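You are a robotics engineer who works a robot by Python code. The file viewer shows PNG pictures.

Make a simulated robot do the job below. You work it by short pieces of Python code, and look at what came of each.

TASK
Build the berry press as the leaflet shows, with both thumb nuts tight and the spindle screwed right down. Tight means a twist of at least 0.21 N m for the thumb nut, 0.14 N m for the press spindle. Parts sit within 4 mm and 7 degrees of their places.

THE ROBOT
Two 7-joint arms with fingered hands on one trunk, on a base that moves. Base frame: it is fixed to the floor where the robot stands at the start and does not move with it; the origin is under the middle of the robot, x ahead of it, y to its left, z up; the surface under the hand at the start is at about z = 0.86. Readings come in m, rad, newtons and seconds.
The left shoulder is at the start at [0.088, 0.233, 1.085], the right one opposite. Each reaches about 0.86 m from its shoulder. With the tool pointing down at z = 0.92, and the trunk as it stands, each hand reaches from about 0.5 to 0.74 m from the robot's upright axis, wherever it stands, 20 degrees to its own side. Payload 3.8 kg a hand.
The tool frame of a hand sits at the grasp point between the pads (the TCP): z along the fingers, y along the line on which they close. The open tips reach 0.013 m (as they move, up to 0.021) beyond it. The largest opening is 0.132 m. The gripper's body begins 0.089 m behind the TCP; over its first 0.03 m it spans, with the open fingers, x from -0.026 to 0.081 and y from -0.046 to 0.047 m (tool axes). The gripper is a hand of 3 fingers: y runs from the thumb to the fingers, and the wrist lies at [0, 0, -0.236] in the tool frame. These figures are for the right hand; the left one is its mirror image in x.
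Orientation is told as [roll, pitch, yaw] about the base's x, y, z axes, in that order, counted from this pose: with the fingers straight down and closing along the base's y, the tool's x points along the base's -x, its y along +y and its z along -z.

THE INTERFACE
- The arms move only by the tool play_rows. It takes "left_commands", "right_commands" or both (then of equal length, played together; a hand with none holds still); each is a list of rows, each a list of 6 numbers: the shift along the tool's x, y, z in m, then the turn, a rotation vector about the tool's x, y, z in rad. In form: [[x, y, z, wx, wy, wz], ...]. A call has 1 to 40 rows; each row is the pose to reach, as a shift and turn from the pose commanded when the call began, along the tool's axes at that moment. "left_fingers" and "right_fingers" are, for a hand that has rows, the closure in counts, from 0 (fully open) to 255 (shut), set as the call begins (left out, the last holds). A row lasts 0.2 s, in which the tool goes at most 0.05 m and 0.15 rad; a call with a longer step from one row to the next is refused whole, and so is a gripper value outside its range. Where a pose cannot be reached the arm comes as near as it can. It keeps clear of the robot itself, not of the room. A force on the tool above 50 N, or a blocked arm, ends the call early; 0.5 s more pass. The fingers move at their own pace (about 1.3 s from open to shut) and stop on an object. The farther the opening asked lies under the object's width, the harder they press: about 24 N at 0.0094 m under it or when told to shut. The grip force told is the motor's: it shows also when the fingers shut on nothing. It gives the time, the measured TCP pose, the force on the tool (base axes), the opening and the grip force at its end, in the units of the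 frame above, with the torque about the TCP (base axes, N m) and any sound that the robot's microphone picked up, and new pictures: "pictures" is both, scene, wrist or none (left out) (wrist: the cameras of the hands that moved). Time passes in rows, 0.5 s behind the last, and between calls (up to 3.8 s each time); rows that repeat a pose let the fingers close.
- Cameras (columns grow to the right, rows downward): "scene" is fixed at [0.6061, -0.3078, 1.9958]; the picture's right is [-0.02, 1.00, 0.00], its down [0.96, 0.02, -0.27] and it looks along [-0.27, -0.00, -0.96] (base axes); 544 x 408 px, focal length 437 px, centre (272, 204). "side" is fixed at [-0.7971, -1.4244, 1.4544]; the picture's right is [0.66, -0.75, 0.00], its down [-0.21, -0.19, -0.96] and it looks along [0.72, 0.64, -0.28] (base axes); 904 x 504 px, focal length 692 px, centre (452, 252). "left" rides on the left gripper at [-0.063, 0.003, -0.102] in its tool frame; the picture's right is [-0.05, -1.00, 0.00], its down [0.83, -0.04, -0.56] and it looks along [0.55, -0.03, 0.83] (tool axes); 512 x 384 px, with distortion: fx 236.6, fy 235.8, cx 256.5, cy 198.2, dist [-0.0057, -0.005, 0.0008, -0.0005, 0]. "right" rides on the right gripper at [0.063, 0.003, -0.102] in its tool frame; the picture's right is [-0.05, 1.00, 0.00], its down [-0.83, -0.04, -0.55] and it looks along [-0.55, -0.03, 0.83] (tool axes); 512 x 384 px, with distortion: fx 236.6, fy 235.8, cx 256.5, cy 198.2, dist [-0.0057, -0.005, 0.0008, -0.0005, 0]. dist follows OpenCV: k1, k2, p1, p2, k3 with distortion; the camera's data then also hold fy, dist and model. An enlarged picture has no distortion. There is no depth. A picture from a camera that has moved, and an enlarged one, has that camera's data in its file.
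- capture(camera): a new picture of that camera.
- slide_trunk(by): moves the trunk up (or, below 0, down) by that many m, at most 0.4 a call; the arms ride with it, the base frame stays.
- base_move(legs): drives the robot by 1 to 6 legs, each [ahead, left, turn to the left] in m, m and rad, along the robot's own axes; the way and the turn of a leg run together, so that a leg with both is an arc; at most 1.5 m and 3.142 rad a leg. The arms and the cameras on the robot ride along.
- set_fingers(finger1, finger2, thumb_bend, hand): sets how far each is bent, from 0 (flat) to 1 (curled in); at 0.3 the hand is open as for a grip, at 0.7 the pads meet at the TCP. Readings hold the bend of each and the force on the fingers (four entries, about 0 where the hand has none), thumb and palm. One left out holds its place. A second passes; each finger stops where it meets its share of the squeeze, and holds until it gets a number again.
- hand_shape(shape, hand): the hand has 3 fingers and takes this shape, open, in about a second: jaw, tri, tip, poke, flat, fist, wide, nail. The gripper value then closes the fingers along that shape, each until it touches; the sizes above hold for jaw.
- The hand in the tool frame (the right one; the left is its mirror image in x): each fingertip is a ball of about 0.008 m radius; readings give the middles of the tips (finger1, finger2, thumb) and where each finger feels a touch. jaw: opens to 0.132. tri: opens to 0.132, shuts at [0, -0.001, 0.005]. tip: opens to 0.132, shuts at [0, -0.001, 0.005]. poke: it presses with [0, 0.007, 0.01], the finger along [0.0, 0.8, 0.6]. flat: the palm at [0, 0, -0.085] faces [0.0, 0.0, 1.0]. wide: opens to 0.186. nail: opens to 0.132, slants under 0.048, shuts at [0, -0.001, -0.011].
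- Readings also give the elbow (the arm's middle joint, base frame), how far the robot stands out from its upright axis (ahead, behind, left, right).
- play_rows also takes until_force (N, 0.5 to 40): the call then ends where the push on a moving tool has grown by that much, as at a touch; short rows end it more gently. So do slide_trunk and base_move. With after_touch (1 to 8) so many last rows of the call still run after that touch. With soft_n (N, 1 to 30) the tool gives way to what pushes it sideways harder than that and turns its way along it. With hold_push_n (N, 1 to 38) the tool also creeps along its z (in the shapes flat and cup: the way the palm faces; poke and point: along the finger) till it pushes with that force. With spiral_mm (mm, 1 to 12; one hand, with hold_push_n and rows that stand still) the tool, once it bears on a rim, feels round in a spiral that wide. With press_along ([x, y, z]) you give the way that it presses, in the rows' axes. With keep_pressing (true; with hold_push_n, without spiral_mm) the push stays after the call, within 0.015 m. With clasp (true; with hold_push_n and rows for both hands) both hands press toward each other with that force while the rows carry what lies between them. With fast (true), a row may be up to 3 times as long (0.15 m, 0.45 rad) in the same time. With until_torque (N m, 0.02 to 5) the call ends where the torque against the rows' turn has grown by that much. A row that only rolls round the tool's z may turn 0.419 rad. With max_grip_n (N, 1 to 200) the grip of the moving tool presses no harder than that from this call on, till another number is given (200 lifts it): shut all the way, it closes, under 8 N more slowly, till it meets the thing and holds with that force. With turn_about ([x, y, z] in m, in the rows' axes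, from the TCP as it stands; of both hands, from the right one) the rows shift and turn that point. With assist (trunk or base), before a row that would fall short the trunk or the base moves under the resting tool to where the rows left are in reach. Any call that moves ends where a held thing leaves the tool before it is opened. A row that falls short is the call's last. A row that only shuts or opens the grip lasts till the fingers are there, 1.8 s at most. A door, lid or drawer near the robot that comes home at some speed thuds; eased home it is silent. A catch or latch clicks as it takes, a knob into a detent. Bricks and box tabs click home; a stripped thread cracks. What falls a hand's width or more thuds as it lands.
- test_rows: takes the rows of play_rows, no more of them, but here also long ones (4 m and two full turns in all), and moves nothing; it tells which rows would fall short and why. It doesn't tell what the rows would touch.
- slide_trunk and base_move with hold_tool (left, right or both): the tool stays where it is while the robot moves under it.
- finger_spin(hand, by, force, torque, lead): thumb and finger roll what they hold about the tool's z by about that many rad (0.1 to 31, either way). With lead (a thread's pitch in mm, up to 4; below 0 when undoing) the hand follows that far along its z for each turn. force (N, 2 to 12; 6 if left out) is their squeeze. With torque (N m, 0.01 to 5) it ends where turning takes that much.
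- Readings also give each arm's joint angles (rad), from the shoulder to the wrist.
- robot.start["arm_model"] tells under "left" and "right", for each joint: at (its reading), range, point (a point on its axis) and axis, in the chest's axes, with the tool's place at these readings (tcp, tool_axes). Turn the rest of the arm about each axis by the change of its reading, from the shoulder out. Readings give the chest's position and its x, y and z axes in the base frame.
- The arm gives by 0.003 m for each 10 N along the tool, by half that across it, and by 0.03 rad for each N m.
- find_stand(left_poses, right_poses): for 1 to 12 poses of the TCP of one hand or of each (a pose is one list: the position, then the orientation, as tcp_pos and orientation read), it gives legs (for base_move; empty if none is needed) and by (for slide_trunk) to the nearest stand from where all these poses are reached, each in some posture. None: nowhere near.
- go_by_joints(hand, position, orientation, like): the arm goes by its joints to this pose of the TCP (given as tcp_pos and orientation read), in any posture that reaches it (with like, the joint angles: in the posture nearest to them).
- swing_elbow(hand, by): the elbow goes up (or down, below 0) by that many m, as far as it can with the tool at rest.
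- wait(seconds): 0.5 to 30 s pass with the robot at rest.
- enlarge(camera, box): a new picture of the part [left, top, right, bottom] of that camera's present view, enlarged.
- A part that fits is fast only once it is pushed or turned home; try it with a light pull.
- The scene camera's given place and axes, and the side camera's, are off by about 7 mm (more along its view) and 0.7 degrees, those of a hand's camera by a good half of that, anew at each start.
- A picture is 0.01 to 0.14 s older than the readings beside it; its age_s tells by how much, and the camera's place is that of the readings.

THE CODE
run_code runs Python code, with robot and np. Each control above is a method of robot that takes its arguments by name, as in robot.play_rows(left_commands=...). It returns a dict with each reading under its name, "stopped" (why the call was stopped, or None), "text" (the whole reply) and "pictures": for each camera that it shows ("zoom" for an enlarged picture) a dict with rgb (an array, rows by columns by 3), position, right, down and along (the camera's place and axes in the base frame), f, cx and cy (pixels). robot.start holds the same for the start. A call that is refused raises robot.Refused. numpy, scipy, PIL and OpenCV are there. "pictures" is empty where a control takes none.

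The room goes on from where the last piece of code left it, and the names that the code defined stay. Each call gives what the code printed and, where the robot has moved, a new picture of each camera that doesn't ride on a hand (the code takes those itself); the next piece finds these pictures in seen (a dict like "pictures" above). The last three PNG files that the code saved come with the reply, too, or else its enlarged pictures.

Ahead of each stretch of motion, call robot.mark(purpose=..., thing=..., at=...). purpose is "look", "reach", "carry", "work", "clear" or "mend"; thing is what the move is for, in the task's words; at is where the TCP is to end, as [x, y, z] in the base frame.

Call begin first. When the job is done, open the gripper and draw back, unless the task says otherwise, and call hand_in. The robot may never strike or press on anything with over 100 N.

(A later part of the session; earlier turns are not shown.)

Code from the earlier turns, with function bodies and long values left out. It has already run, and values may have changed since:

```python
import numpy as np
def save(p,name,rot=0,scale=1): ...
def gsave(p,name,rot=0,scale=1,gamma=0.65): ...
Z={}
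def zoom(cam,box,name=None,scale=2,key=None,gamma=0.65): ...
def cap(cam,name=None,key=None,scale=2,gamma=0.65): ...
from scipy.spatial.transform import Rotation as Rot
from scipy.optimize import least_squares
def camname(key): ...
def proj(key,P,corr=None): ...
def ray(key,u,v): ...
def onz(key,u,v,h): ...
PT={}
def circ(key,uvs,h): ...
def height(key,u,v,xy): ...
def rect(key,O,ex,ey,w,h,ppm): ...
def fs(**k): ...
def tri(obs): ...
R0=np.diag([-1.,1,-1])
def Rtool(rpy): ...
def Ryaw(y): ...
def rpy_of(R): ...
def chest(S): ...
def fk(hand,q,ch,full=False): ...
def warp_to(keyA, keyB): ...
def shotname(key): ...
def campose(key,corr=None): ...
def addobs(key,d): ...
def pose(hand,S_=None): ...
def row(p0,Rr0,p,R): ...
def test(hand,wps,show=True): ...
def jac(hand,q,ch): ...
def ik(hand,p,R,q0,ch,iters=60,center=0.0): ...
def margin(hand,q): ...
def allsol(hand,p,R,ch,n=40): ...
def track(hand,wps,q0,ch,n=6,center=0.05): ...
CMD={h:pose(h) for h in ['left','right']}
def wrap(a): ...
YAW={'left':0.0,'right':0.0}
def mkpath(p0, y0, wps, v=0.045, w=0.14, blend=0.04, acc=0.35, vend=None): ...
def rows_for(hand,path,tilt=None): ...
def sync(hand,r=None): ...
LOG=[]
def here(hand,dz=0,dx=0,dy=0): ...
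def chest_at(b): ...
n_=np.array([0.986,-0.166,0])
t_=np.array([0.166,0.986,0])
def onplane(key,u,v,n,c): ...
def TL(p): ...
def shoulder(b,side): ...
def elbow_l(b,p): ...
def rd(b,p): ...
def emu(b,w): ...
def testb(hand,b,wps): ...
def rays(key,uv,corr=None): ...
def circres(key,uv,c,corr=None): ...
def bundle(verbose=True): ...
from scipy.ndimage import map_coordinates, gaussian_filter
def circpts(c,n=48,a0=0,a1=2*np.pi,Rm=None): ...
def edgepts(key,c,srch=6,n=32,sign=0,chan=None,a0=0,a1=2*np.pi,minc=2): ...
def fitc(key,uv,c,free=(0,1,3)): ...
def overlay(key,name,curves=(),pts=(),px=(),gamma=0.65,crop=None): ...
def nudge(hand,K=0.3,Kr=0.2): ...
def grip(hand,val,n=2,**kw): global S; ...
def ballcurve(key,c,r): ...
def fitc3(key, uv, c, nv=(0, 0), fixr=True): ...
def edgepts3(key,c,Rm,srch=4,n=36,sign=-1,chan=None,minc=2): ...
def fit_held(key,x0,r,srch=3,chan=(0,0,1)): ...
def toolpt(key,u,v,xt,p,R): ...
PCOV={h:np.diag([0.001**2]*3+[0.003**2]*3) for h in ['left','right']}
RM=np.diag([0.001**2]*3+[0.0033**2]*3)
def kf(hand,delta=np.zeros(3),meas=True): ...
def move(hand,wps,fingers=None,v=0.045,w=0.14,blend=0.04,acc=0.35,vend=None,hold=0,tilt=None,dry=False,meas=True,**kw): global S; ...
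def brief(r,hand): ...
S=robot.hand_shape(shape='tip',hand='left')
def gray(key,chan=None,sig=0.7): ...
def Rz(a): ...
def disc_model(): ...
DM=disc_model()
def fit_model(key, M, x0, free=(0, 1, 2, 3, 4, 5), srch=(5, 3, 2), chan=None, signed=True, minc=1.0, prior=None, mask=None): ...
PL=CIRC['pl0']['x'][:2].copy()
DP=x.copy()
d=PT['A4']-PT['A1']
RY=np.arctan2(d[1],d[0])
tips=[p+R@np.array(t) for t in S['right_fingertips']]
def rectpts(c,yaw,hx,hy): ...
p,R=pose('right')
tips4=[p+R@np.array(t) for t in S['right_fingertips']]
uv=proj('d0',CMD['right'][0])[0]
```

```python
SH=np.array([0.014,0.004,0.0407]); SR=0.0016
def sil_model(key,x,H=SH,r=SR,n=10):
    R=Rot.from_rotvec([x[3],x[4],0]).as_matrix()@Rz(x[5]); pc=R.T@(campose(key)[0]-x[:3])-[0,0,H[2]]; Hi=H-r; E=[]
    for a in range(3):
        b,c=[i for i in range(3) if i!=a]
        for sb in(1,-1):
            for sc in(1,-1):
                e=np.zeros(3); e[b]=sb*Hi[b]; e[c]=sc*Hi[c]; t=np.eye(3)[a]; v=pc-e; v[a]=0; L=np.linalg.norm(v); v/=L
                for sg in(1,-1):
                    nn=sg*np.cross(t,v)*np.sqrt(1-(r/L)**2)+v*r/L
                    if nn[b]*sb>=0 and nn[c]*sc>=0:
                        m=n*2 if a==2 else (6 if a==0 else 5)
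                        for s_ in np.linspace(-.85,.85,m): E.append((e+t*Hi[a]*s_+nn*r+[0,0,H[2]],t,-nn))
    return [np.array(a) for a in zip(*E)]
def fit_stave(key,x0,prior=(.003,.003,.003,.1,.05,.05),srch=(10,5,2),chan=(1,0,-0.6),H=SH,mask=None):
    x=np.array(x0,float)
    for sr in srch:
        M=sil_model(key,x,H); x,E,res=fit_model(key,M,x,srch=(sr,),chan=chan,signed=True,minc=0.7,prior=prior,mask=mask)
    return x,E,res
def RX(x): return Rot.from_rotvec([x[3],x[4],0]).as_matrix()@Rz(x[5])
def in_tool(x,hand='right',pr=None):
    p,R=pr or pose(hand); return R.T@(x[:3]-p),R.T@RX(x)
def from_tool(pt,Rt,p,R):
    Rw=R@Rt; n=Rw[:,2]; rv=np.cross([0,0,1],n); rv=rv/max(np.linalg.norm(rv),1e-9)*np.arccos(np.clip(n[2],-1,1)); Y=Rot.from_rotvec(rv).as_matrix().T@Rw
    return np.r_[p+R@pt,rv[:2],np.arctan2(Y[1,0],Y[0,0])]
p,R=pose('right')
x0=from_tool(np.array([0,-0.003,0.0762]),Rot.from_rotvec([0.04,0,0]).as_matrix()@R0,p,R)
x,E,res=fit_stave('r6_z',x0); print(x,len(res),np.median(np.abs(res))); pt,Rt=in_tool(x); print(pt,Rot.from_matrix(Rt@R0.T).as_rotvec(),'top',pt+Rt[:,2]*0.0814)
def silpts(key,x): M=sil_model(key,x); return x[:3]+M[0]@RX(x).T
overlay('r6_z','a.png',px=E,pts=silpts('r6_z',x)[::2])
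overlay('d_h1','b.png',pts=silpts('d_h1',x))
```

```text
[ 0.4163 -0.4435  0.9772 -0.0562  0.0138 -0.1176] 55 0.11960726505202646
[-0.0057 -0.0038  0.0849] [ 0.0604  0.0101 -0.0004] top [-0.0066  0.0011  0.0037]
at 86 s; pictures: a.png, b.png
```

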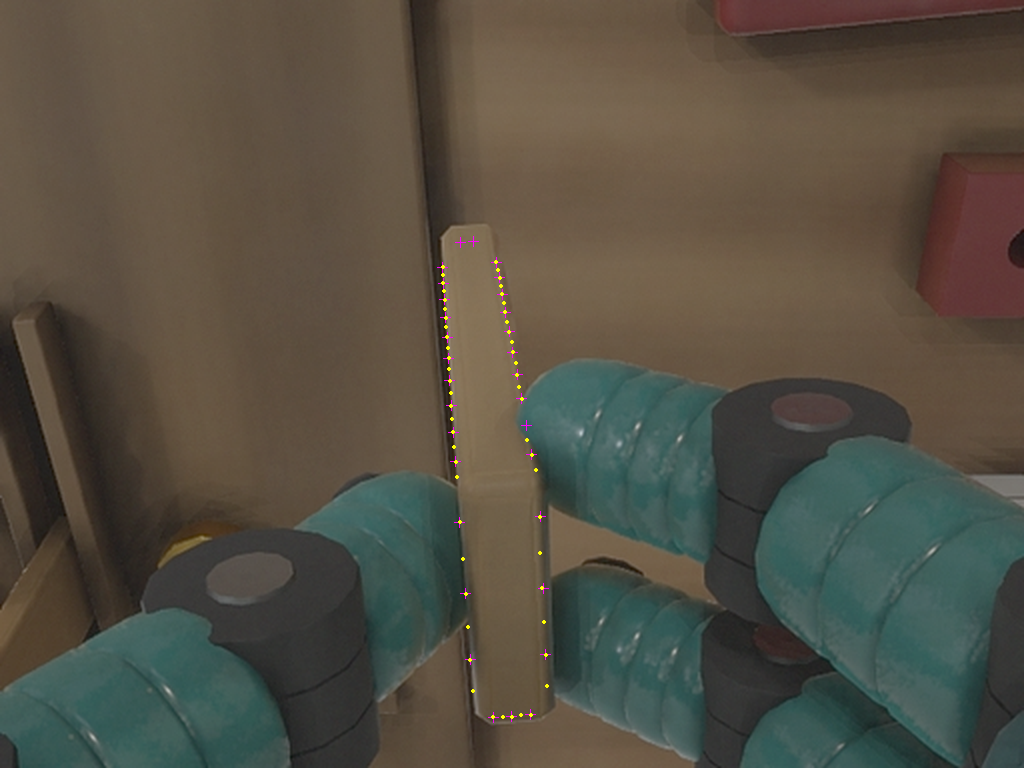

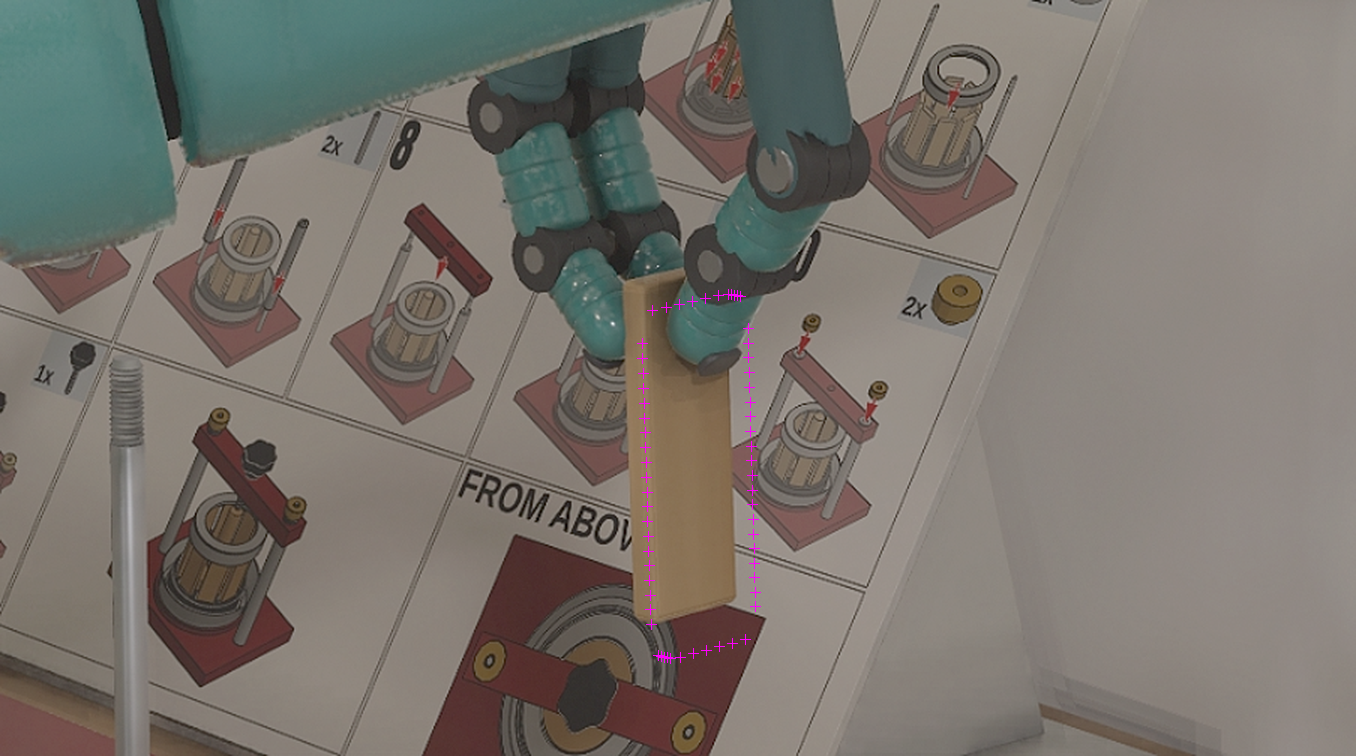

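```python
def fit_model(key,M,x0,free=(0,1,2,3,4,5),srch=(5,3,2),chan=None,signed=True,minc=1.0,prior=None,mask=None,xp=None):
    g=gray(key,chan); s=Z[key]['scale']; x=np.array(x0,float); free=list(free); xp=np.array(x0 if xp is None else xp,float)
    def W(x): R=RX(x); return x[:3]+M[0]@R.T,R
    for sr in srch:
        P,R=W(x); uv=proj(key,P)/s; t=proj(key,P+1e-4*M[1]@R.T)/s-uv; nn=np.c_[t[:,1],-t[:,0]]; nn/=np.linalg.norm(nn,axis=1)[:,None]
        o=proj(key,P+1e-4*M[2]@R.T)/s-uv; nn*=np.sign((nn*o).sum(1))[:,None]
        ts=np.arange(-sr,sr+.01,0.1); Q=uv[:,None]+ts[None,:,None]*nn[:,None]
        v=map_coordinates(g,[Q[...,1]-.5,Q[...,0]-.5],order=3,mode='nearest'); dv=np.gradient(v,axis=1)/0.1; sc=dv if signed else np.abs(dv)
        i=sc.argmax(1); ok=(sc.max(1)>minc)&(i>0)&(i<len(ts)-1)&(uv.min(1)>2)&(uv[:,0]<g.shape[1]-2)&(uv[:,1]<g.shape[0]-2)
        E=Q[np.arange(len(i)),i]
        if mask is not None: ok&=mask(E*s)
        n_ok=ok.sum(); cs=max(0.3,sr/6)
        def f(y):
            xx=x.copy(); xx[free]=y; e=((proj(key,W(xx)[0][ok])/s-E[ok])*nn[ok]).sum(1)/cs
            r=np.sign(e)*np.sqrt(np.log1p(e*e))
            if prior is not None: r=np.r_[r,((xx-xp)/np.array(prior))[free]]
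            return r
        r=least_squares(f,x[free],x_scale=np.array([.001]*3+[.01]*3)[free]); x[free]=r.x
    res=((proj(key,W(x)[0][ok])/s-E[ok])*nn[ok]).sum(1)
    return x,E[ok]*s,res
def fit_stave(key,x0,prior=(.003,.003,.0001,.1,.05,.05),srch=(10,5,2.5),chan=None,H=None,mask=None):
    x=np.array(x0,float); H=SH if H is None else H
    for sr in srch:
        M=sil_model(key,x,H); x,E,res=fit_model(key,M,x,srch=(sr,),chan=chan,signed=True,minc=0.7,prior=prior,mask=mask,xp=x0)
    return x,E,res
for th in [0.0035,0.00365,0.0038,0.004]:
    x,E,res=fit_stave('r6_z',x0,H=np.array([0.014,th,0.0407]),chan=(1,0,-0.3)); pt,Rt=in_tool(x); print(th,len(res),np.mean(res).round(2),np.median(np.abs(res)).round(2),pt,Rot.from_matrix(Rt@R0.T).as_rotvec(),'top',pt+Rt[:,2]*0.0814)
SH=np.array([0.014,0.00375,0.0407])
x,E,res=fit_stave('r6_z',x0,chan=(1,0,-0.3))
def silpts(key,x): M=sil_model(key,x,SH); return x[:3]+M[0]@RX(x).T
overlay('r6_z','a.png',px=E,pts=silpts('r6_z',x)[::2])
overlay('d_h1','b.png',pts=silpts('d_h1',x))
```

```text
0.0035 59 0.32 0.32 [-0.0007 -0.0034  0.0761] [ 0.0592 -0.0058 -0.0129] top [-0.0002  0.0014 -0.0051]
0.00365 61 -0.22 0.18 [-0.0007 -0.0036  0.0763] [ 0.061  -0.0048 -0.0009] top [-0.0004  0.0014 -0.005 ]
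0.0038 57 -0.55 0.21 [-0.0007 -0.0035  0.0762] [ 0.0619 -0.0052  0.0024] top [-0.0003  0.0015 -0.005 ]
0.004 38 -0.24 0.26 [-0.0007 -0.0035  0.0762] [ 0.0594 -0.0044 -0.037 ] top [-0.0003  0.0013 -0.0051]
at 86 s; pictures: a.png, b.png
```

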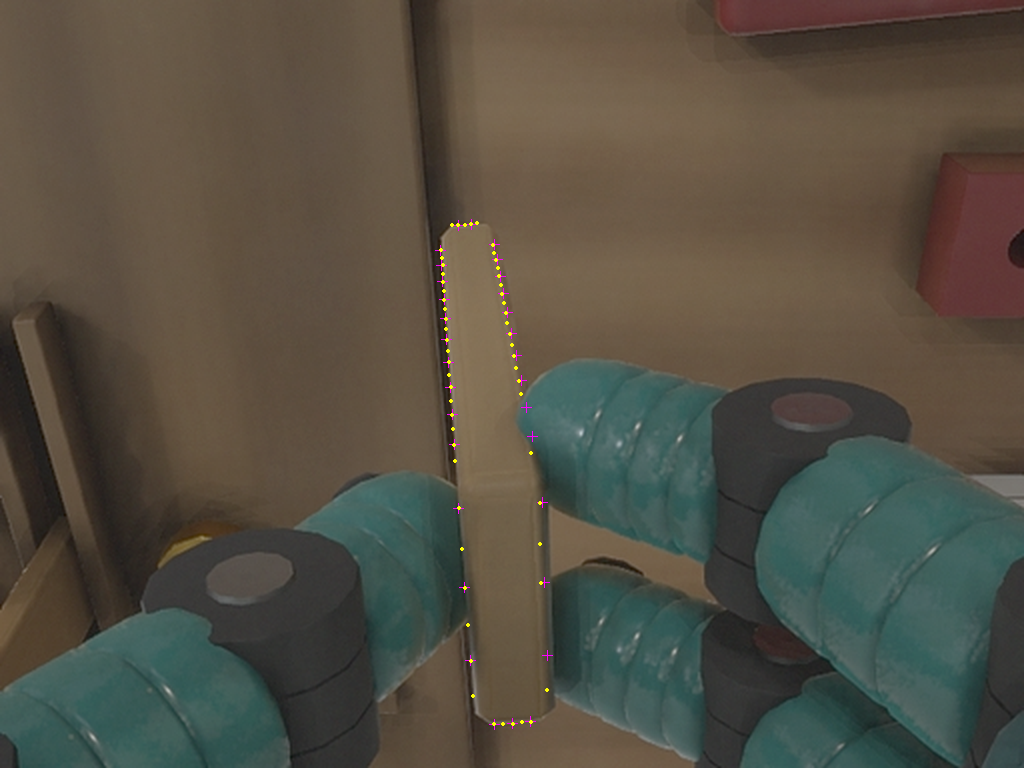

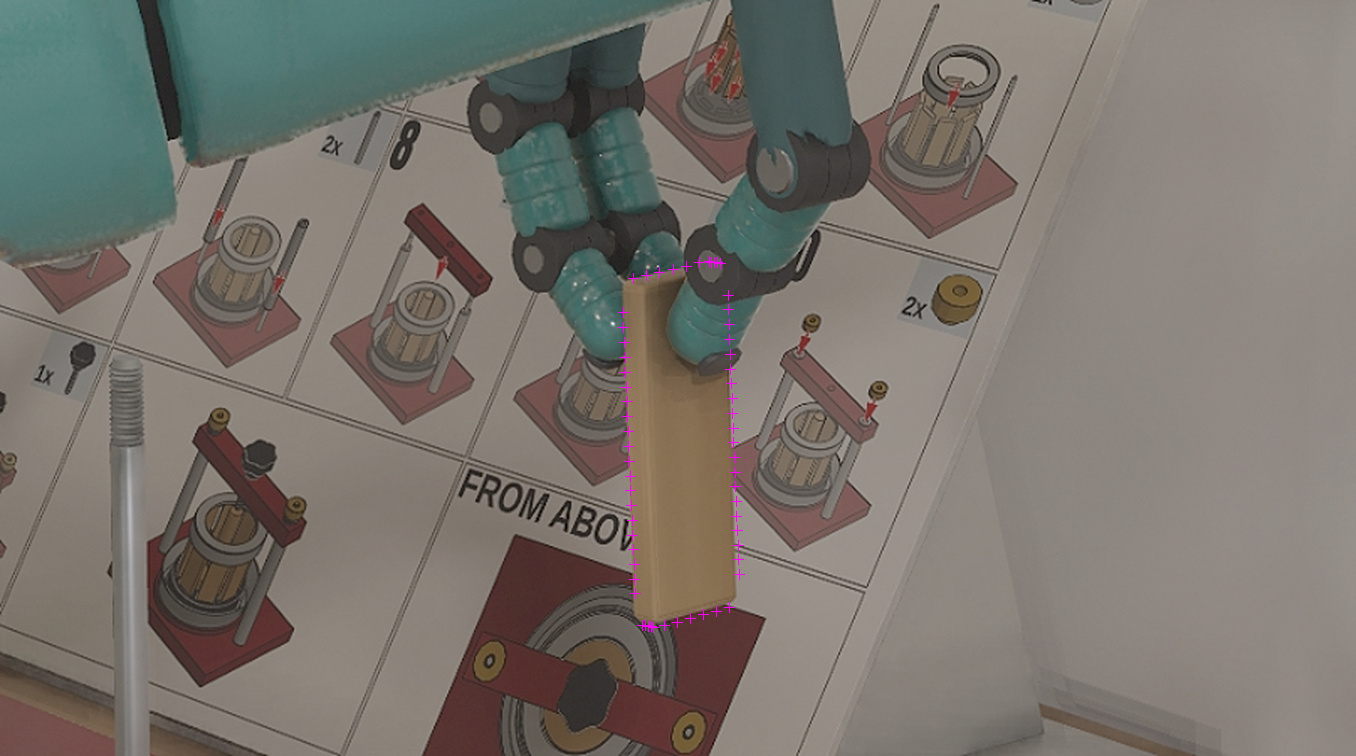

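```python
SH=np.array([0.0138,0.0037,0.0404]); STV=(np.array([-0.0007,-0.0035,0.0757]),Rot.from_rotvec([0.06,0,0]).as_matrix()@R0)
def slot(k,D=None):
    D=DP if D is None else D; a=D[5]+k*np.pi/4; return D[:3]+RX(D)@(Rz(k*np.pi/4)@[0.046,0,0]),a
def tcp_for(bottom,yaw,tilt,stv): return np.array(bottom)-Ryaw(yaw)@Rot.from_rotvec(tilt).as_matrix()@stv[0]
NS=[10]
def look_slot(k,tag,stv,show=True):
    NS[0]+=1; n='r%d'%NS[0]
    zoom('right',[195,80,325,230],'a.png',2,n+'_z'); zoom('right',[130,10,390,260],'b.png',2,n+'_w')
    p,R=pose('right'); x0=from_tool(*stv,p,R)
    x,E,res=fit_stave(n+'_z',x0,chan=(1,0,-0.3)); 
    D,E2,res2=fit_model(n+'_w',DM,DP,srch=(9,4,2),prior=(.003,.003,.0015,.004,.004,.02),xp=DP)
    c,a=slot(k,D); er=np.array([np.cos(a),np.sin(a),0]); et=np.array([-np.sin(a),np.cos(a),0]); d=x[:3]-c
    up=RX(x)[:,2]; dy=wrap(2*(x[5]-a-np.pi/2))/2
    print('stave n',len(res),round(np.median(np.abs(res)),2),'disc n',len(res2),round(np.median(np.abs(res2)),2),D)
    print('bottom - slot mm: radial %.2f tang %.2f up %.2f | lean deg: out %.1f tang %.1f | yaw err deg %.1f'%(d@er*1e3,d@et*1e3,d[2]*1e3,np.degrees(up@er),np.degrees(up@et),np.degrees(dy)))
    pt,Rt=in_tool(x); print('in tool',pt,Rot.from_matrix(Rt@R0.T).as_rotvec())
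    overlay(n+'_z','a.png',[rectpts(c,a,0.00455,0.0146)],px=E); overlay(n+'_w','b.png',px=E2)
    return dict(d=d,er=er,et=et,dy=dy,up=up,stv=(pt,Rt),D=D)
k=6; c,a=slot(k); yaw=wrap(a+np.pi/2); tl=[0.03,0,0]
T=tcp_for(c+[0,0,0.007],yaw,tl,STV); print(T,yaw)
wps=[[0.385,-0.33,1.06,yaw],[T[0],T[1]+0.006,1.05,yaw],[*T,yaw]]
if move('right',wps,tilt=tl,blend=[0.04,0.02],v=0.035,dry=True):
    robot.mark(purpose='carry',thing='stave 1',at=[T[0],T[1],0.963])
    move('right',wps,tilt=tl,blend=[0.04,0.02],v=0.035)
    L=look_slot(k,'',STV)
    zoom('side',[370,200,470,315],'c.png',1.5,'d_h2')
```

```text
[ 0.321  -0.2946  0.9841] -0.07727699049302572
9 every row is in reach
 t 88.3 stop: None | pos [ 0.321  -0.294   0.9835] rpy [-0.024, 0.003, -0.081] F [-0.3, 0.2, -0.6] T [0.01, -0.02, -0.01] gap 0.0049 grip 15.8
    right_touch : [[0.0115, 0.0043, 0.0058], [-0.0121, 0.0045, 0.0048], [0.0005, -0.0044, 0.0045]]
   err mm [-0.   0.6 -0.6] mrad [ 6.  3. -4.] q [1.824, 0.592, -1.367, 1.979, 1.714, -1.473, 0.192]
stave n 50 0.11 disc n 105 0.12 [ 0.3236 -0.2543  0.9022 -0.0015 -0.0016 -0.0784]
bottom - slot mm: radial -0.22 tang -0.47 up 5.66 | lean deg: out -5.0 tang 1.5 | yaw err deg -0.1
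in tool [ 0.0008 -0.0041  0.0757] [ 0.0635  0.0224 -0.0005]
at 88 s; pictures: scene, side, a.png, b.png, c.png
```

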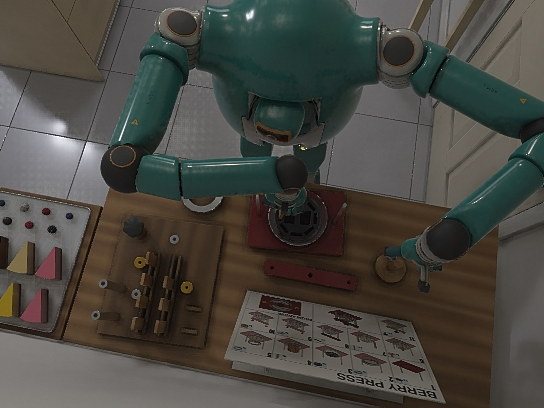

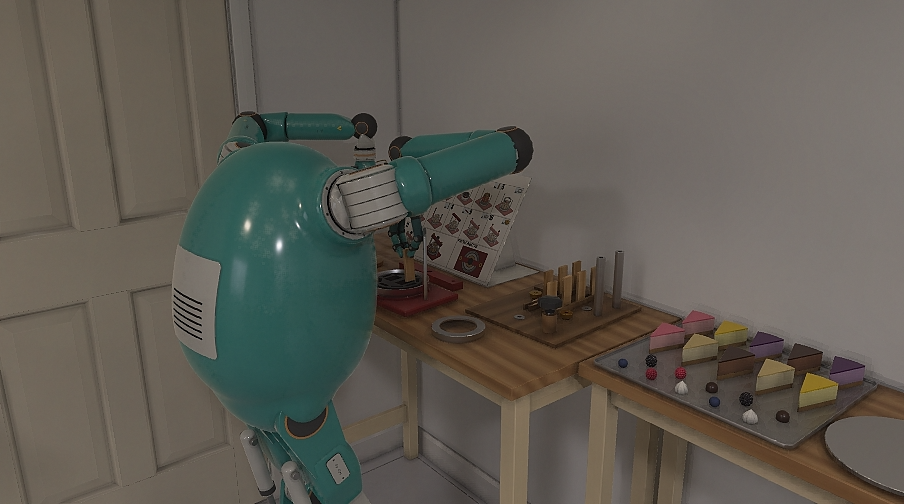

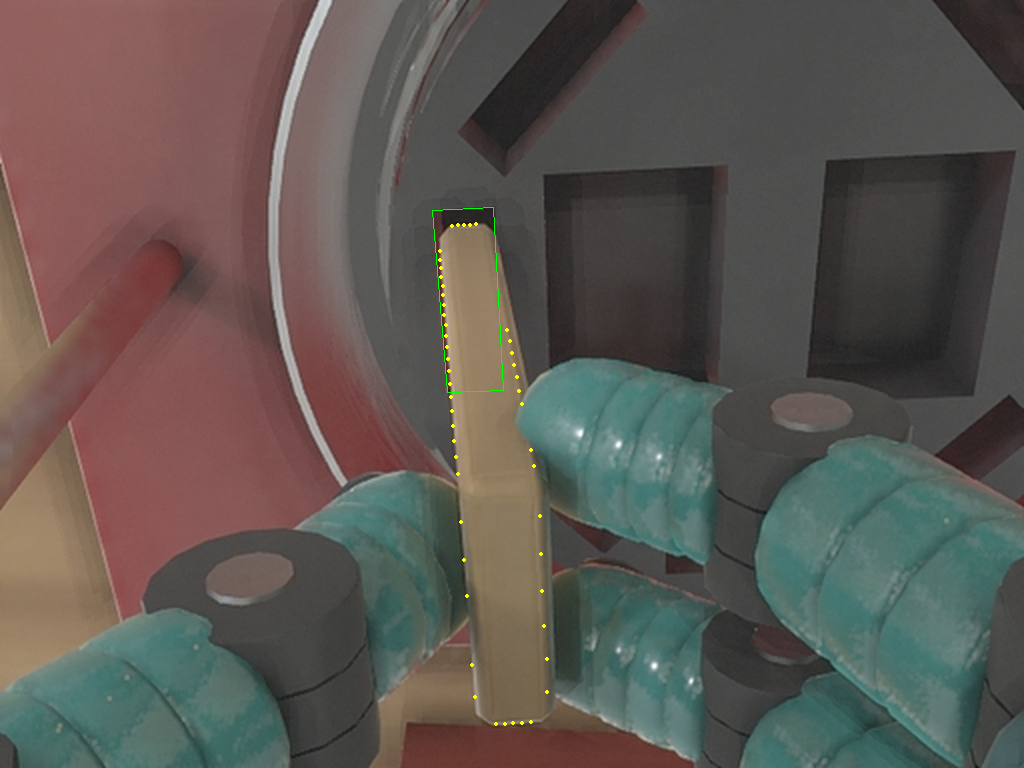

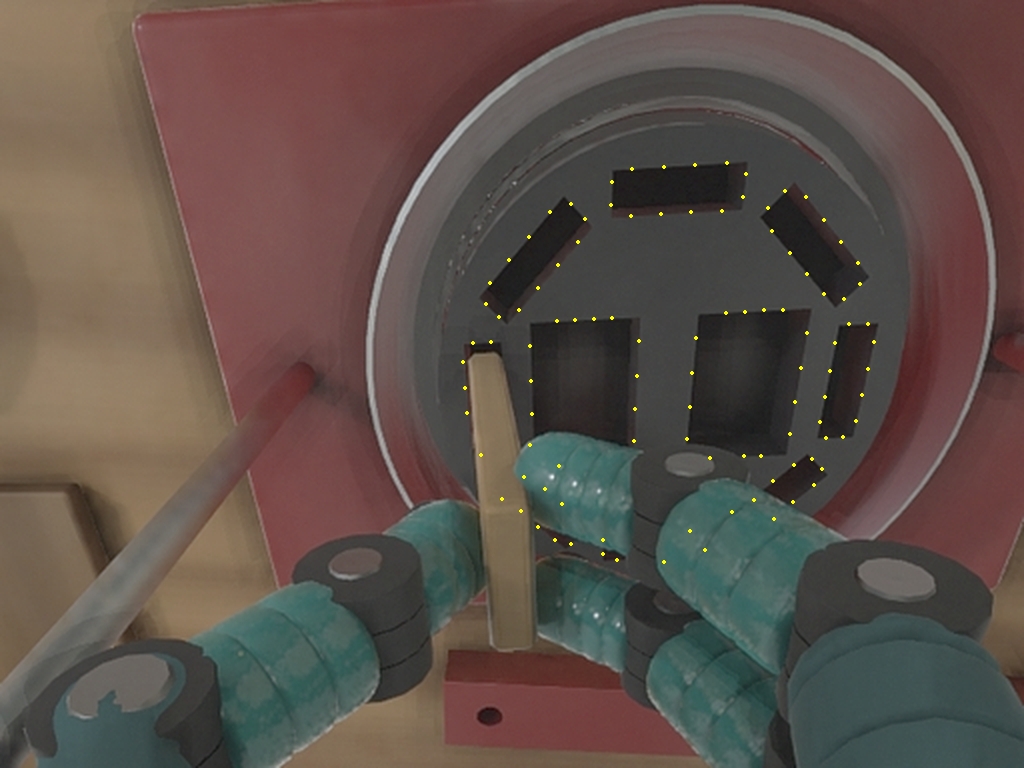

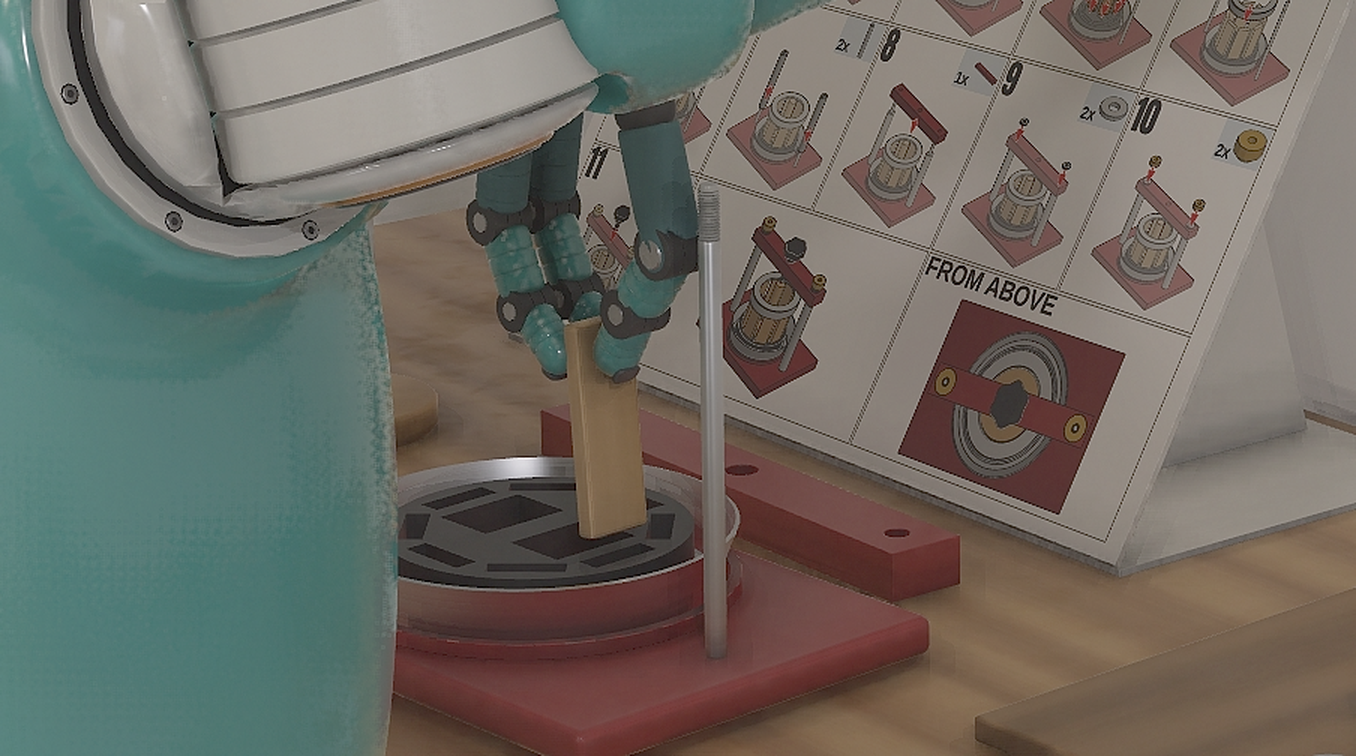

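```python
CIT={}
for h,key in [('left','l0'),('right','r0')]:
    p,R=pose(h,robot.start); z=Z[key]; Rc=np.stack([z['right'],z['down'],z['along']],1); CIT[h]=(R.T@(np.array(z['position'])-p),R.T@Rc)
print(CIT['right'])
def toolpose(key):
    z=Z[key]; h=camname(key); Rc=np.stack([z['right'],z['down'],z['along']],1); R=Rc@CIT[h][1].T; U,_,Vt=np.linalg.svd(R); R=U@Vt
    return np.array(z['position'])-R@CIT[h][0],R
for key in ['r6_z','r11_z']:
    pr=toolpose(key); x,E,res=fit_stave(key,from_tool(*STV,*pr),chan=(1,0,-0.3)); pt,Rt=in_tool(x,pr=pr); print(pr[0],pt,Rot.from_matrix(Rt@R0.T).as_rotvec())
def insert(L,tl,rad=0.0,depth=0.021,uf=3.0,out=0.0):
    corr=-(L['d']@L['et'])*L['et']-(L['d']@L['er']-rad)*L['er']; p=CMD['right'][0]+corr; y=YAW['right']-L['dy']; up=L['d'][2]
    a=p-[0,0,max(up-0.002,0.001)]; b=p-[0,0,up+depth]+out*L['er']
    return move('right',[[*a,y],[*b,y]],v=0.005,acc=0.7,blend=0.001,tilt=tl,until_force=uf)
insert(L,tl,rad=-0.0003,out=0.0008)
print('bottom z',S['right_tcp_pos'][2]-0.0757,S['right_finger forces'])
zoom('right',[195,80,325,230],'a.png',2,'r12_z'); zoom('side',[370,200,470,315],'c.png',1.5,'d_h3')
```

```text
(array([ 0.0627,  0.0034, -0.1019]), array([[-0.0529, -0.8335, -0.5501],
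       [ 0.9985, -0.0444, -0.0288],
       [-0.0006, -0.5508,  0.8346]]))
[ 0.4104 -0.4385  1.0612] [-0.0006 -0.0043  0.0758] [0.0601 0.0176 0.0007]
[ 0.3188 -0.2934  0.9848] [-0.0007 -0.0042  0.0757] [0.0658 0.0161 0.0347]
 t 89.8 stop: None | pos [ 0.3219 -0.2943  0.9588] rpy [-0.031, 0.0, -0.07] F [-0.6, 0.0, 2.4] T [0.01, 0.03, -0.03] gap 0.005 grip 16.0
    right_touch : [[0.0114, 0.0034, 0.0044], [-0.0113, 0.0039, 0.0047], [-0.0001, -0.0039, 0.0044]]
   err mm [0.4 0.8 1.3] mrad [-1.  0.  5.] q [1.787, 0.569, -1.403, 1.977, 1.66, -1.454, 0.192]
bottom z 0.8831 [7.7, 7.2, 0.1, 0.0, 15.0, 0.0]
at 90 s; pictures: scene, side, a.png, c.png
```

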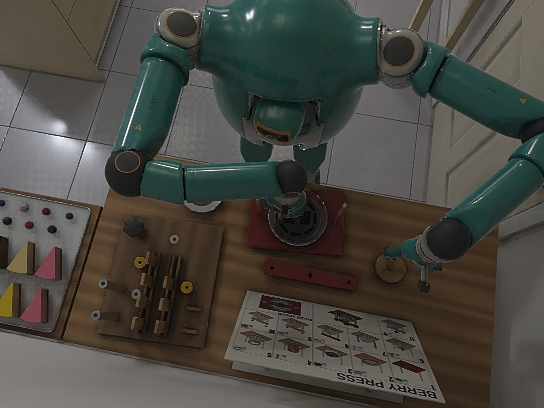

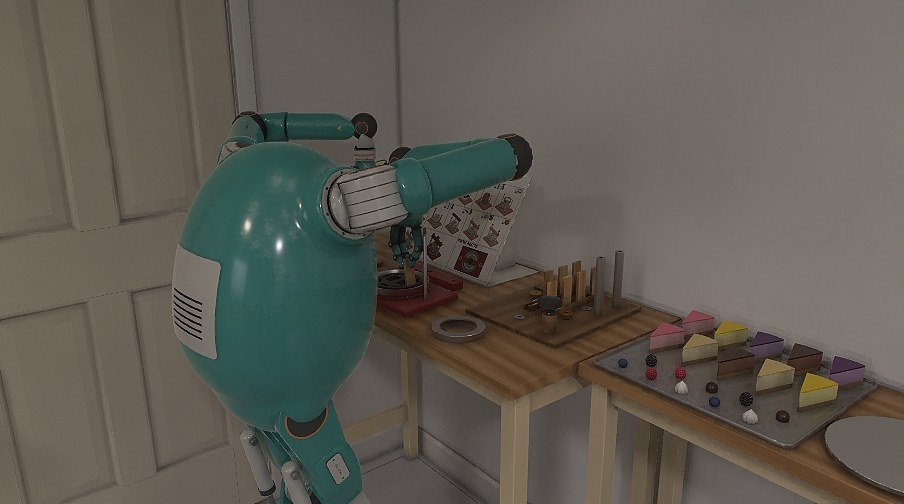

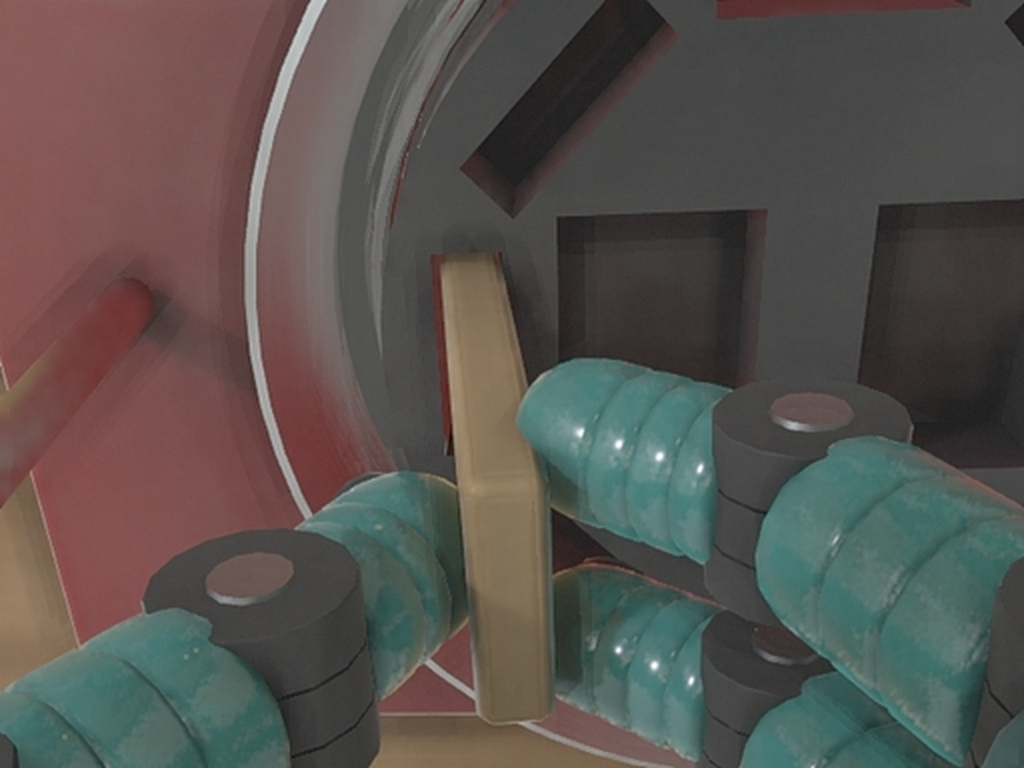

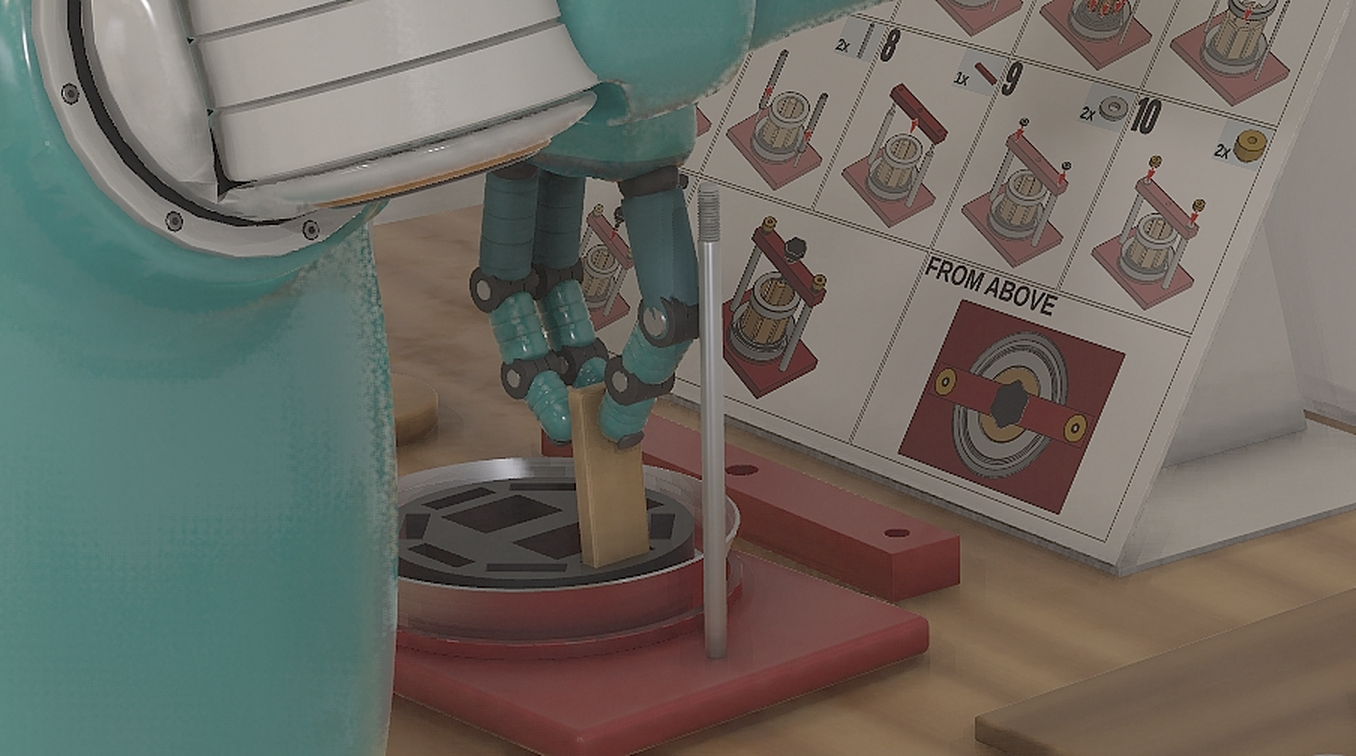

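```python
def hand_spheres(hand,gap):
    s=(gap-0.016)/0.116; h=gap/2+0.0075; m=1 if hand=='right' else -1; out=[]
    def chain(x,pts,rs):
        for i in range(len(pts)-1):
            for t in np.linspace(0,1,5): out.append([x,*(np.array(pts[i])*(1-t)+np.array(pts[i+1])*t),rs[i]*(1-t)+rs[i+1]*t])
    for x in(0.012,-0.012): chain(x,[(h,0.005),(0.032+0.035*s,-0.013-0.009*s),(0.044+0.011*s+0.012*s*(1-s),-0.045-0.008*s),(0.028,-0.092)],[.008,.0095,.011,.011])
    chain(0,[(-h,0.004),(-0.024-0.0435*s,-0.016-0.004*s),(-0.042-0.013*s-0.012*s*(1-s),-0.043-0.008*s),(-0.028,-0.092)],[.0085,.0105,.0115,.012])
    for y in(-.022,0,.022):
        for z in(-.114,-.14): out.append([0,y,z,0.026])
    out+= [[m*0.063,0.003,-0.104,0.019],[m*0.04,0.003,-0.11,0.012],[0,0,-0.18,0.035],[0,0,-0.236,0.045]]
    return np.array(out)
OBST={}
def set_cyl(n,xy,r,top): OBST[n]=('c',np.array(xy[:2]),r,top)
def set_box(n,xy,yaw,hx,hy,top): OBST[n]=('b',np.array(xy[:2]),yaw,hx,hy,top)
for n in['pRt','pLt']: set_cyl(n,PT[n],0.004,1.053)
for n in['sl1','sl2']: set_cyl(n,PT[n],0.010,1.004)
set_cyl('knob',PT['knob'],0.027,0.94); set_cyl('plstem',PL,0.0115,0.944); set_cyl('pan',[0.3237,-0.2537],0.077,0.904)
for n in['A2','A3','A4','B1','B2','B3','B4']: set_box(n,PT[n],RY,0.014,0.004,0.948)
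def sdist(P):
    out={}
    for n,o in OBST.items():
        if o[0]=='c': dh=np.linalg.norm(P[:,:2]-o[1],axis=1)-o[2]
        else:
            q=np.abs((P[:,:2]-o[1])@Rz(o[2])[:2,:2])-[o[3],o[4]]; dh=np.linalg.norm(np.maximum(q,0),axis=1)+np.minimum(q.max(1),0)
        dz=P[:,2]-o[-1]; out[n]=np.hypot(np.maximum(dh,0),np.maximum(dz,0))+np.minimum(np.maximum(dh,dz),0)
    a=PT['lfBL']; e1=PT['lfBR']-a; e2=PT['lfTR']-PT['lfBR']; u=np.clip((P-a)@e1/(e1@e1),0,1); v=np.clip((P-a)@e2/(e2@e2),0,1)
    out['leaflet']=np.linalg.norm(P-a-u[:,None]*e1-v[:,None]*e2,axis=1); out['backwall']=0.785-P@n_; out['leftwall']=0.38-P@t_
    return out
def clear(hand,wps,gap,held=None,skip=(),tilt=None,thr=0.012,**kw):
    path=mkpath(CMD[hand][0],YAW[hand],wps,**kw); _,out=rows_for(hand,path,tilt); out=[CMD[hand]]+out; Sx=hand_spheres(hand,gap)
    if held is not None: Sx=np.r_[Sx,held]
    best={}
    for i in range(len(out)-1):
        for t in(0.25,0.5,0.75,1):
            P=(1-t)*(out[i][0]+Sx[:,:3]@out[i][1].T)+t*(out[i+1][0]+Sx[:,:3]@out[i+1][1].T)
            for n,d in sdist(P).items():
                d=(d-Sx[:,3]).min()
                if n not in skip and(n not in best or d<best[n][0]): best[n]=(d,i+1)
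    print('  clearance mm:',{n:(round(d*1000,1),i) for n,(d,i) in best.items() if d<thr},'rows',len(path))
    return min(d for d,i in best.values())
HSTAVE=np.array([[x,-0.002,z,0.005] for x in(-.01,.01) for z in np.linspace(0.01,0.072,7)])
def placed(k): c,a=slot(k); set_box('st%d'%k,c,a,0.0037,0.014,0.9645)
c,a=slot(6); er=np.array([np.cos(a),np.sin(a),0])
p1=CMD['right'][0]+er*0.0032+[0,0,0.0006]
clear('right',[[*p1,YAW['right']]],0.018,tilt=[0.06,0,0])
move('right',[[*p1,YAW['right']]],tilt=[0.06,0,0],v=0.003,acc=1,meas=False)
robot.mark(purpose='clear',thing='stave 1',at=list(p1+[0,0,0.05]))
grip('right',218,1)
placed(6)
wps=[[*(p1+[0,0,0.025]-er*0.001),YAW['right']],[0.36,-0.275,1.045,-0.09],[0.45,-0.40,1.04,RY],[*PT['A2'][:2],1.0,RY],[*PT['A2'][:2],0.972,RY]]
clear('right',wps,0.02,blend=[0.01,0.04,0.05,0.02])
```

```text
clearance mm: {'pRt': (np.float64(1.7), 1)} rows 1
 t 90.5 stop: None | pos [ 0.322  -0.2979  0.9587] rpy [-0.057, -0.002, -0.071] F [0.7, 0.5, 1.4] T [0.01, -0.01, 0.0] gap 0.0049 grip 16.3
    right_touch : [[0.0123, 0.0041, 0.0053], [-0.0107, 0.0032, 0.0054], [0.0, -0.0041, 0.003]]
   err mm [0.7 0.3 0.4] mrad [ 3. -2.  4.] q [1.796, 0.562, -1.41, 1.97, 1.667, -1.471, 0.194]
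 t 91.7 stop: None | pos [ 0.3211 -0.2974  0.9573] rpy [-0.06, 0.0, -0.069] F [0.1, 1.15, -0.03] T [-0.12, 0.0, 0.02] gap 0.0181 grip 0.1
    right_touch : [None, None, [0.0023, -0.0571, -0.0418]]
   tips [[0.0112, 0.0178, 0.0047], [-0.012, 0.0169, 0.005], [-0.0005, -0.0172, 0.0041]] ff [0.0, 0.1, 0.0, 0.1, 3.8, 0.1] bend [0.65, 0.65, 0.65]
  clearance mm: {'pRt': (np.float64(1.4), 1), 'st6': (np.float64(3.0), 1)} rows 12
at 92 s; pictures: scene, side
```

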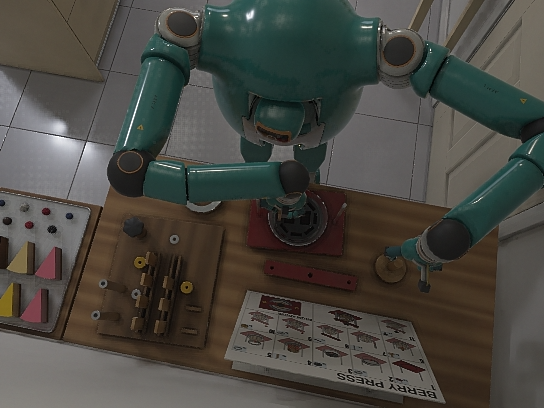

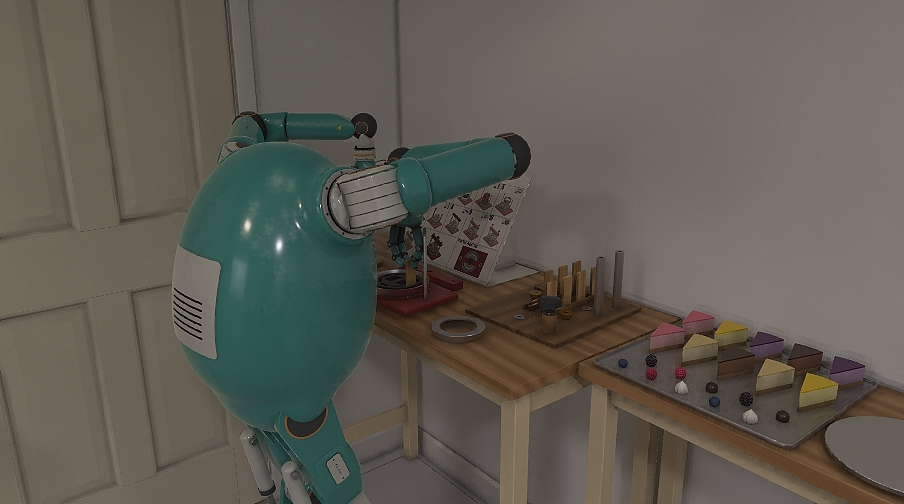

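```python
def cur_tilt(hand): return Rot.from_matrix(Ryaw(YAW[hand]).T@CMD[hand][1]).as_rotvec()
def mkpath7(W,v=0.045,w=0.14,blend=0.04,acc=0.35,vend=None):
    def ln(a,b): return max(np.linalg.norm((b-a)[:3])/v,np.linalg.norm((b-a)[3:])/w)
    pts=[W[0]]
    for i in range(1,len(W)-1):
        a,b,c=W[i-1],W[i],W[i+1]; bl=blend[i-1] if hasattr(blend,'__len__') else blend
        fa=min(0.5,bl/max(np.linalg.norm((b-a)[:3]),1e-6)); fc=min(0.5,bl/max(np.linalg.norm((c-b)[:3]),1e-6))
        A=b+(a-b)*fa; C=b+(c-b)*fc
        for t in np.linspace(0,1,12): pts.append((1-t)**2*A+2*t*(1-t)*b+t*t*C)
    pts.append(W[-1]); pts=np.array(pts)
    s=np.r_[0,np.cumsum([ln(pts[i],pts[i+1])+1e-9 for i in range(len(pts)-1)])]; L=s[-1]; n=max(1,int(np.ceil(L)))
    while True:
        k=np.arange(n); st=np.minimum(1,np.minimum((k+1)*acc,(n-k)*(vend or acc)))
        if st.sum()>=L: break
        n+=1
    ss=np.cumsum(st)/st.sum()*L
    return [np.array([np.interp(x,s,pts[:,j]) for j in range(7)]) for x in ss]
def plan(hand,wps,tilt=None,hold=0,**kw):
    t0=cur_tilt(hand); t1=np.zeros(3) if tilt is None else np.array(tilt,float)
    W=[np.r_[CMD[hand][0],YAW[hand],t0]]+[np.r_[w,t1] if len(w)==4 else np.array(w,float) for w in wps]
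    path=mkpath7(W,**kw); path+=[path[-1]]*hold
    out=[(x[:3],Ryaw(x[3])@Rot.from_rotvec(x[4:]).as_matrix()) for x in path]
    return path,out,[row(*CMD[hand],p,R) for p,R in out]
def move(hand,wps,fingers=None,v=0.045,w=0.14,blend=0.04,acc=0.35,vend=None,hold=0,tilt=None,dry=False,meas=True,**kw):
    global S
    path,out,rows=plan(hand,wps,tilt,hold,v=v,w=w,blend=blend,acc=acc,vend=vend)
    if dry:
        r=robot.test_rows(**{hand+'_commands':rows[:40]}); print('  test',len(rows),r['text'].split('\n')[0]); return 'every row' in r['text']
    assert len(rows)<=40,len(rows)
    a={hand+'_commands':rows}
    if fingers is not None: a[hand+'_fingers']=int(fingers)
    p0=CMD[hand][0].copy()
    r=robot.play_rows(**a,**kw); S=r; brief(r,hand)
    err=np.array(r[hand+'_tcp_pos'])-out[-1][0]
    if r['stopped'] and "row's line" in r['stopped']:
        P=np.array([p0]+[o[0] for o in out]); pm=np.array(r[hand+'_tcp_pos']); best=None
        for i in range(len(P)-1):
            d=P[i+1]-P[i]; t=np.clip((pm-P[i])@d/max(d@d,1e-12),0,1); q=P[i]+t*d
            if best is None or np.linalg.norm(q-pm)<best[0]: best=(np.linalg.norm(q-pm),q,i,d)
        CMD[hand]=(best[1],out[best[2]][1]); YAW[hand]=path[best[2]][3]; d=best[3]/max(np.linalg.norm(best[3]),1e-9)
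        PCOV[hand][:3,:3]+=np.outer(d,d)*0.0012**2
    elif r['stopped'] or any('short' in k for k in r) or any(k in kw for k in('hold_push_n','soft_n')):
        sync(hand,r); PCOV[hand]=RM*1.5
    else:
        CMD[hand]=out[-1]; YAW[hand]=path[-1][3]
        er=Rot.from_matrix(pose(hand,r)[1]@out[-1][1].T).as_rotvec()
        print('   err mm',(err*1000).round(1),'mrad',(er*1000).round(0),'q',r[hand+'_joint angles']); LOG.append((hand,err,er))
        kf(hand,out[-1][0]-p0,meas and np.linalg.norm(r[hand+'_force'])<2.0+(2 if meas=='load' else 0))
    return r
_hs=hand_spheres
def hand_spheres(hand,gap):
    Sx=_hs(hand,gap); k=(Sx[:,2]<-0.035)&(Sx[:,2]>-0.065); Sx[k,3]+=0.003; return Sx
def clear(hand,wps,gap,held=None,skip=(),tilt=None,thr=0.012,**kw):
    path,out,_=plan(hand,wps,tilt,**kw); out=[CMD[hand]]+out; Sx=hand_spheres(hand,gap)
    if held is not None: Sx=np.r_[Sx,held]
    best={}
    for i in range(len(out)-1):
        for t in(0.25,0.5,0.75,1):
            P=(1-t)*(out[i][0]+Sx[:,:3]@out[i][1].T)+t*(out[i+1][0]+Sx[:,:3]@out[i+1][1].T)
            for n,d in sdist(P).items():
                d=(d-Sx[:,3]).min()
                if n not in skip and(n not in best or d<best[n][0]): best[n]=(d,i+1)
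    print('  clearance mm:',{n:(float(round(d*1000,1)),i) for n,(d,i) in best.items() if d<thr},'rows',len(path))
    return min(d for d,i in best.values())
p1=CMD['right'][0].copy(); y=YAW['right']
wps=[[*(p1+[0,0,0.006]-er*0.001),y,0.12,0,0],[*(p1+[0,0,0.028]-er*0.003),y,0.12,0,0],[0.36,-0.275,1.045,-0.09,0.05,0,0],[0.45,-0.40,1.04,RY],[*PT['A2'][:2],1.0,RY],[*PT['A2'][:2],0.968,RY]]
bl=[0.003,0.01,0.04,0.05,0.02]
clear('right',wps,0.02,blend=bl,acc=0.25)
if move('right',wps,blend=bl,acc=0.25,dry=True):
    robot.mark(purpose='reach',thing='stave 2',at=[*PT['A2'][:2],0.943])
    move('right',wps,blend=bl,acc=0.25)
    zoom('right',[195,110,325,230],'a.png',2,'r13_z'); overlay('r13_z','a.png',[rectpts(PT[k],RY,0.0138,0.0037) for k in['A2','A3','B2']])
    zoom('scene',[250,175,345,255],'b.png',2,'s_d3'); 
    x,E,res=fit_model('s_d3',DM,DP,(0,1,5),srch=(4,2,2)); print('disc',x,len(res),np.median(np.abs(res)))
    overlay('s_d3','b.png',[rectpts(slot(6)[0]+[0,0,0.0625],slot(6)[1],0.0037,0.0138)],[PT['pRt'],PT['pLt']])
```

```text
clearance mm: {'pRt': (-1.2, 1), 'st6': (2.5, 2)} rows 14
  test 14 every row is in reach
 t 95.0 stop: None | pos [ 0.5017 -0.5744  0.9672] rpy [-0.001, 0.005, -0.114] F [0.1, -0.4, 0.2] T [-0.01, -0.02, 0.02] gap 0.0196 grip 0.1
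   err mm [-0.  -0.5 -0.8] mrad [-0.  5.  2.] q [1.59, 1.079, -1.349, 1.508, 1.688, -1.496, -0.766]
disc [ 0.3249 -0.2546  0.9015  0.      0.     -0.0762] 125 0.20101626837657963
at 95 s; pictures: scene, side, a.png, b.png
```

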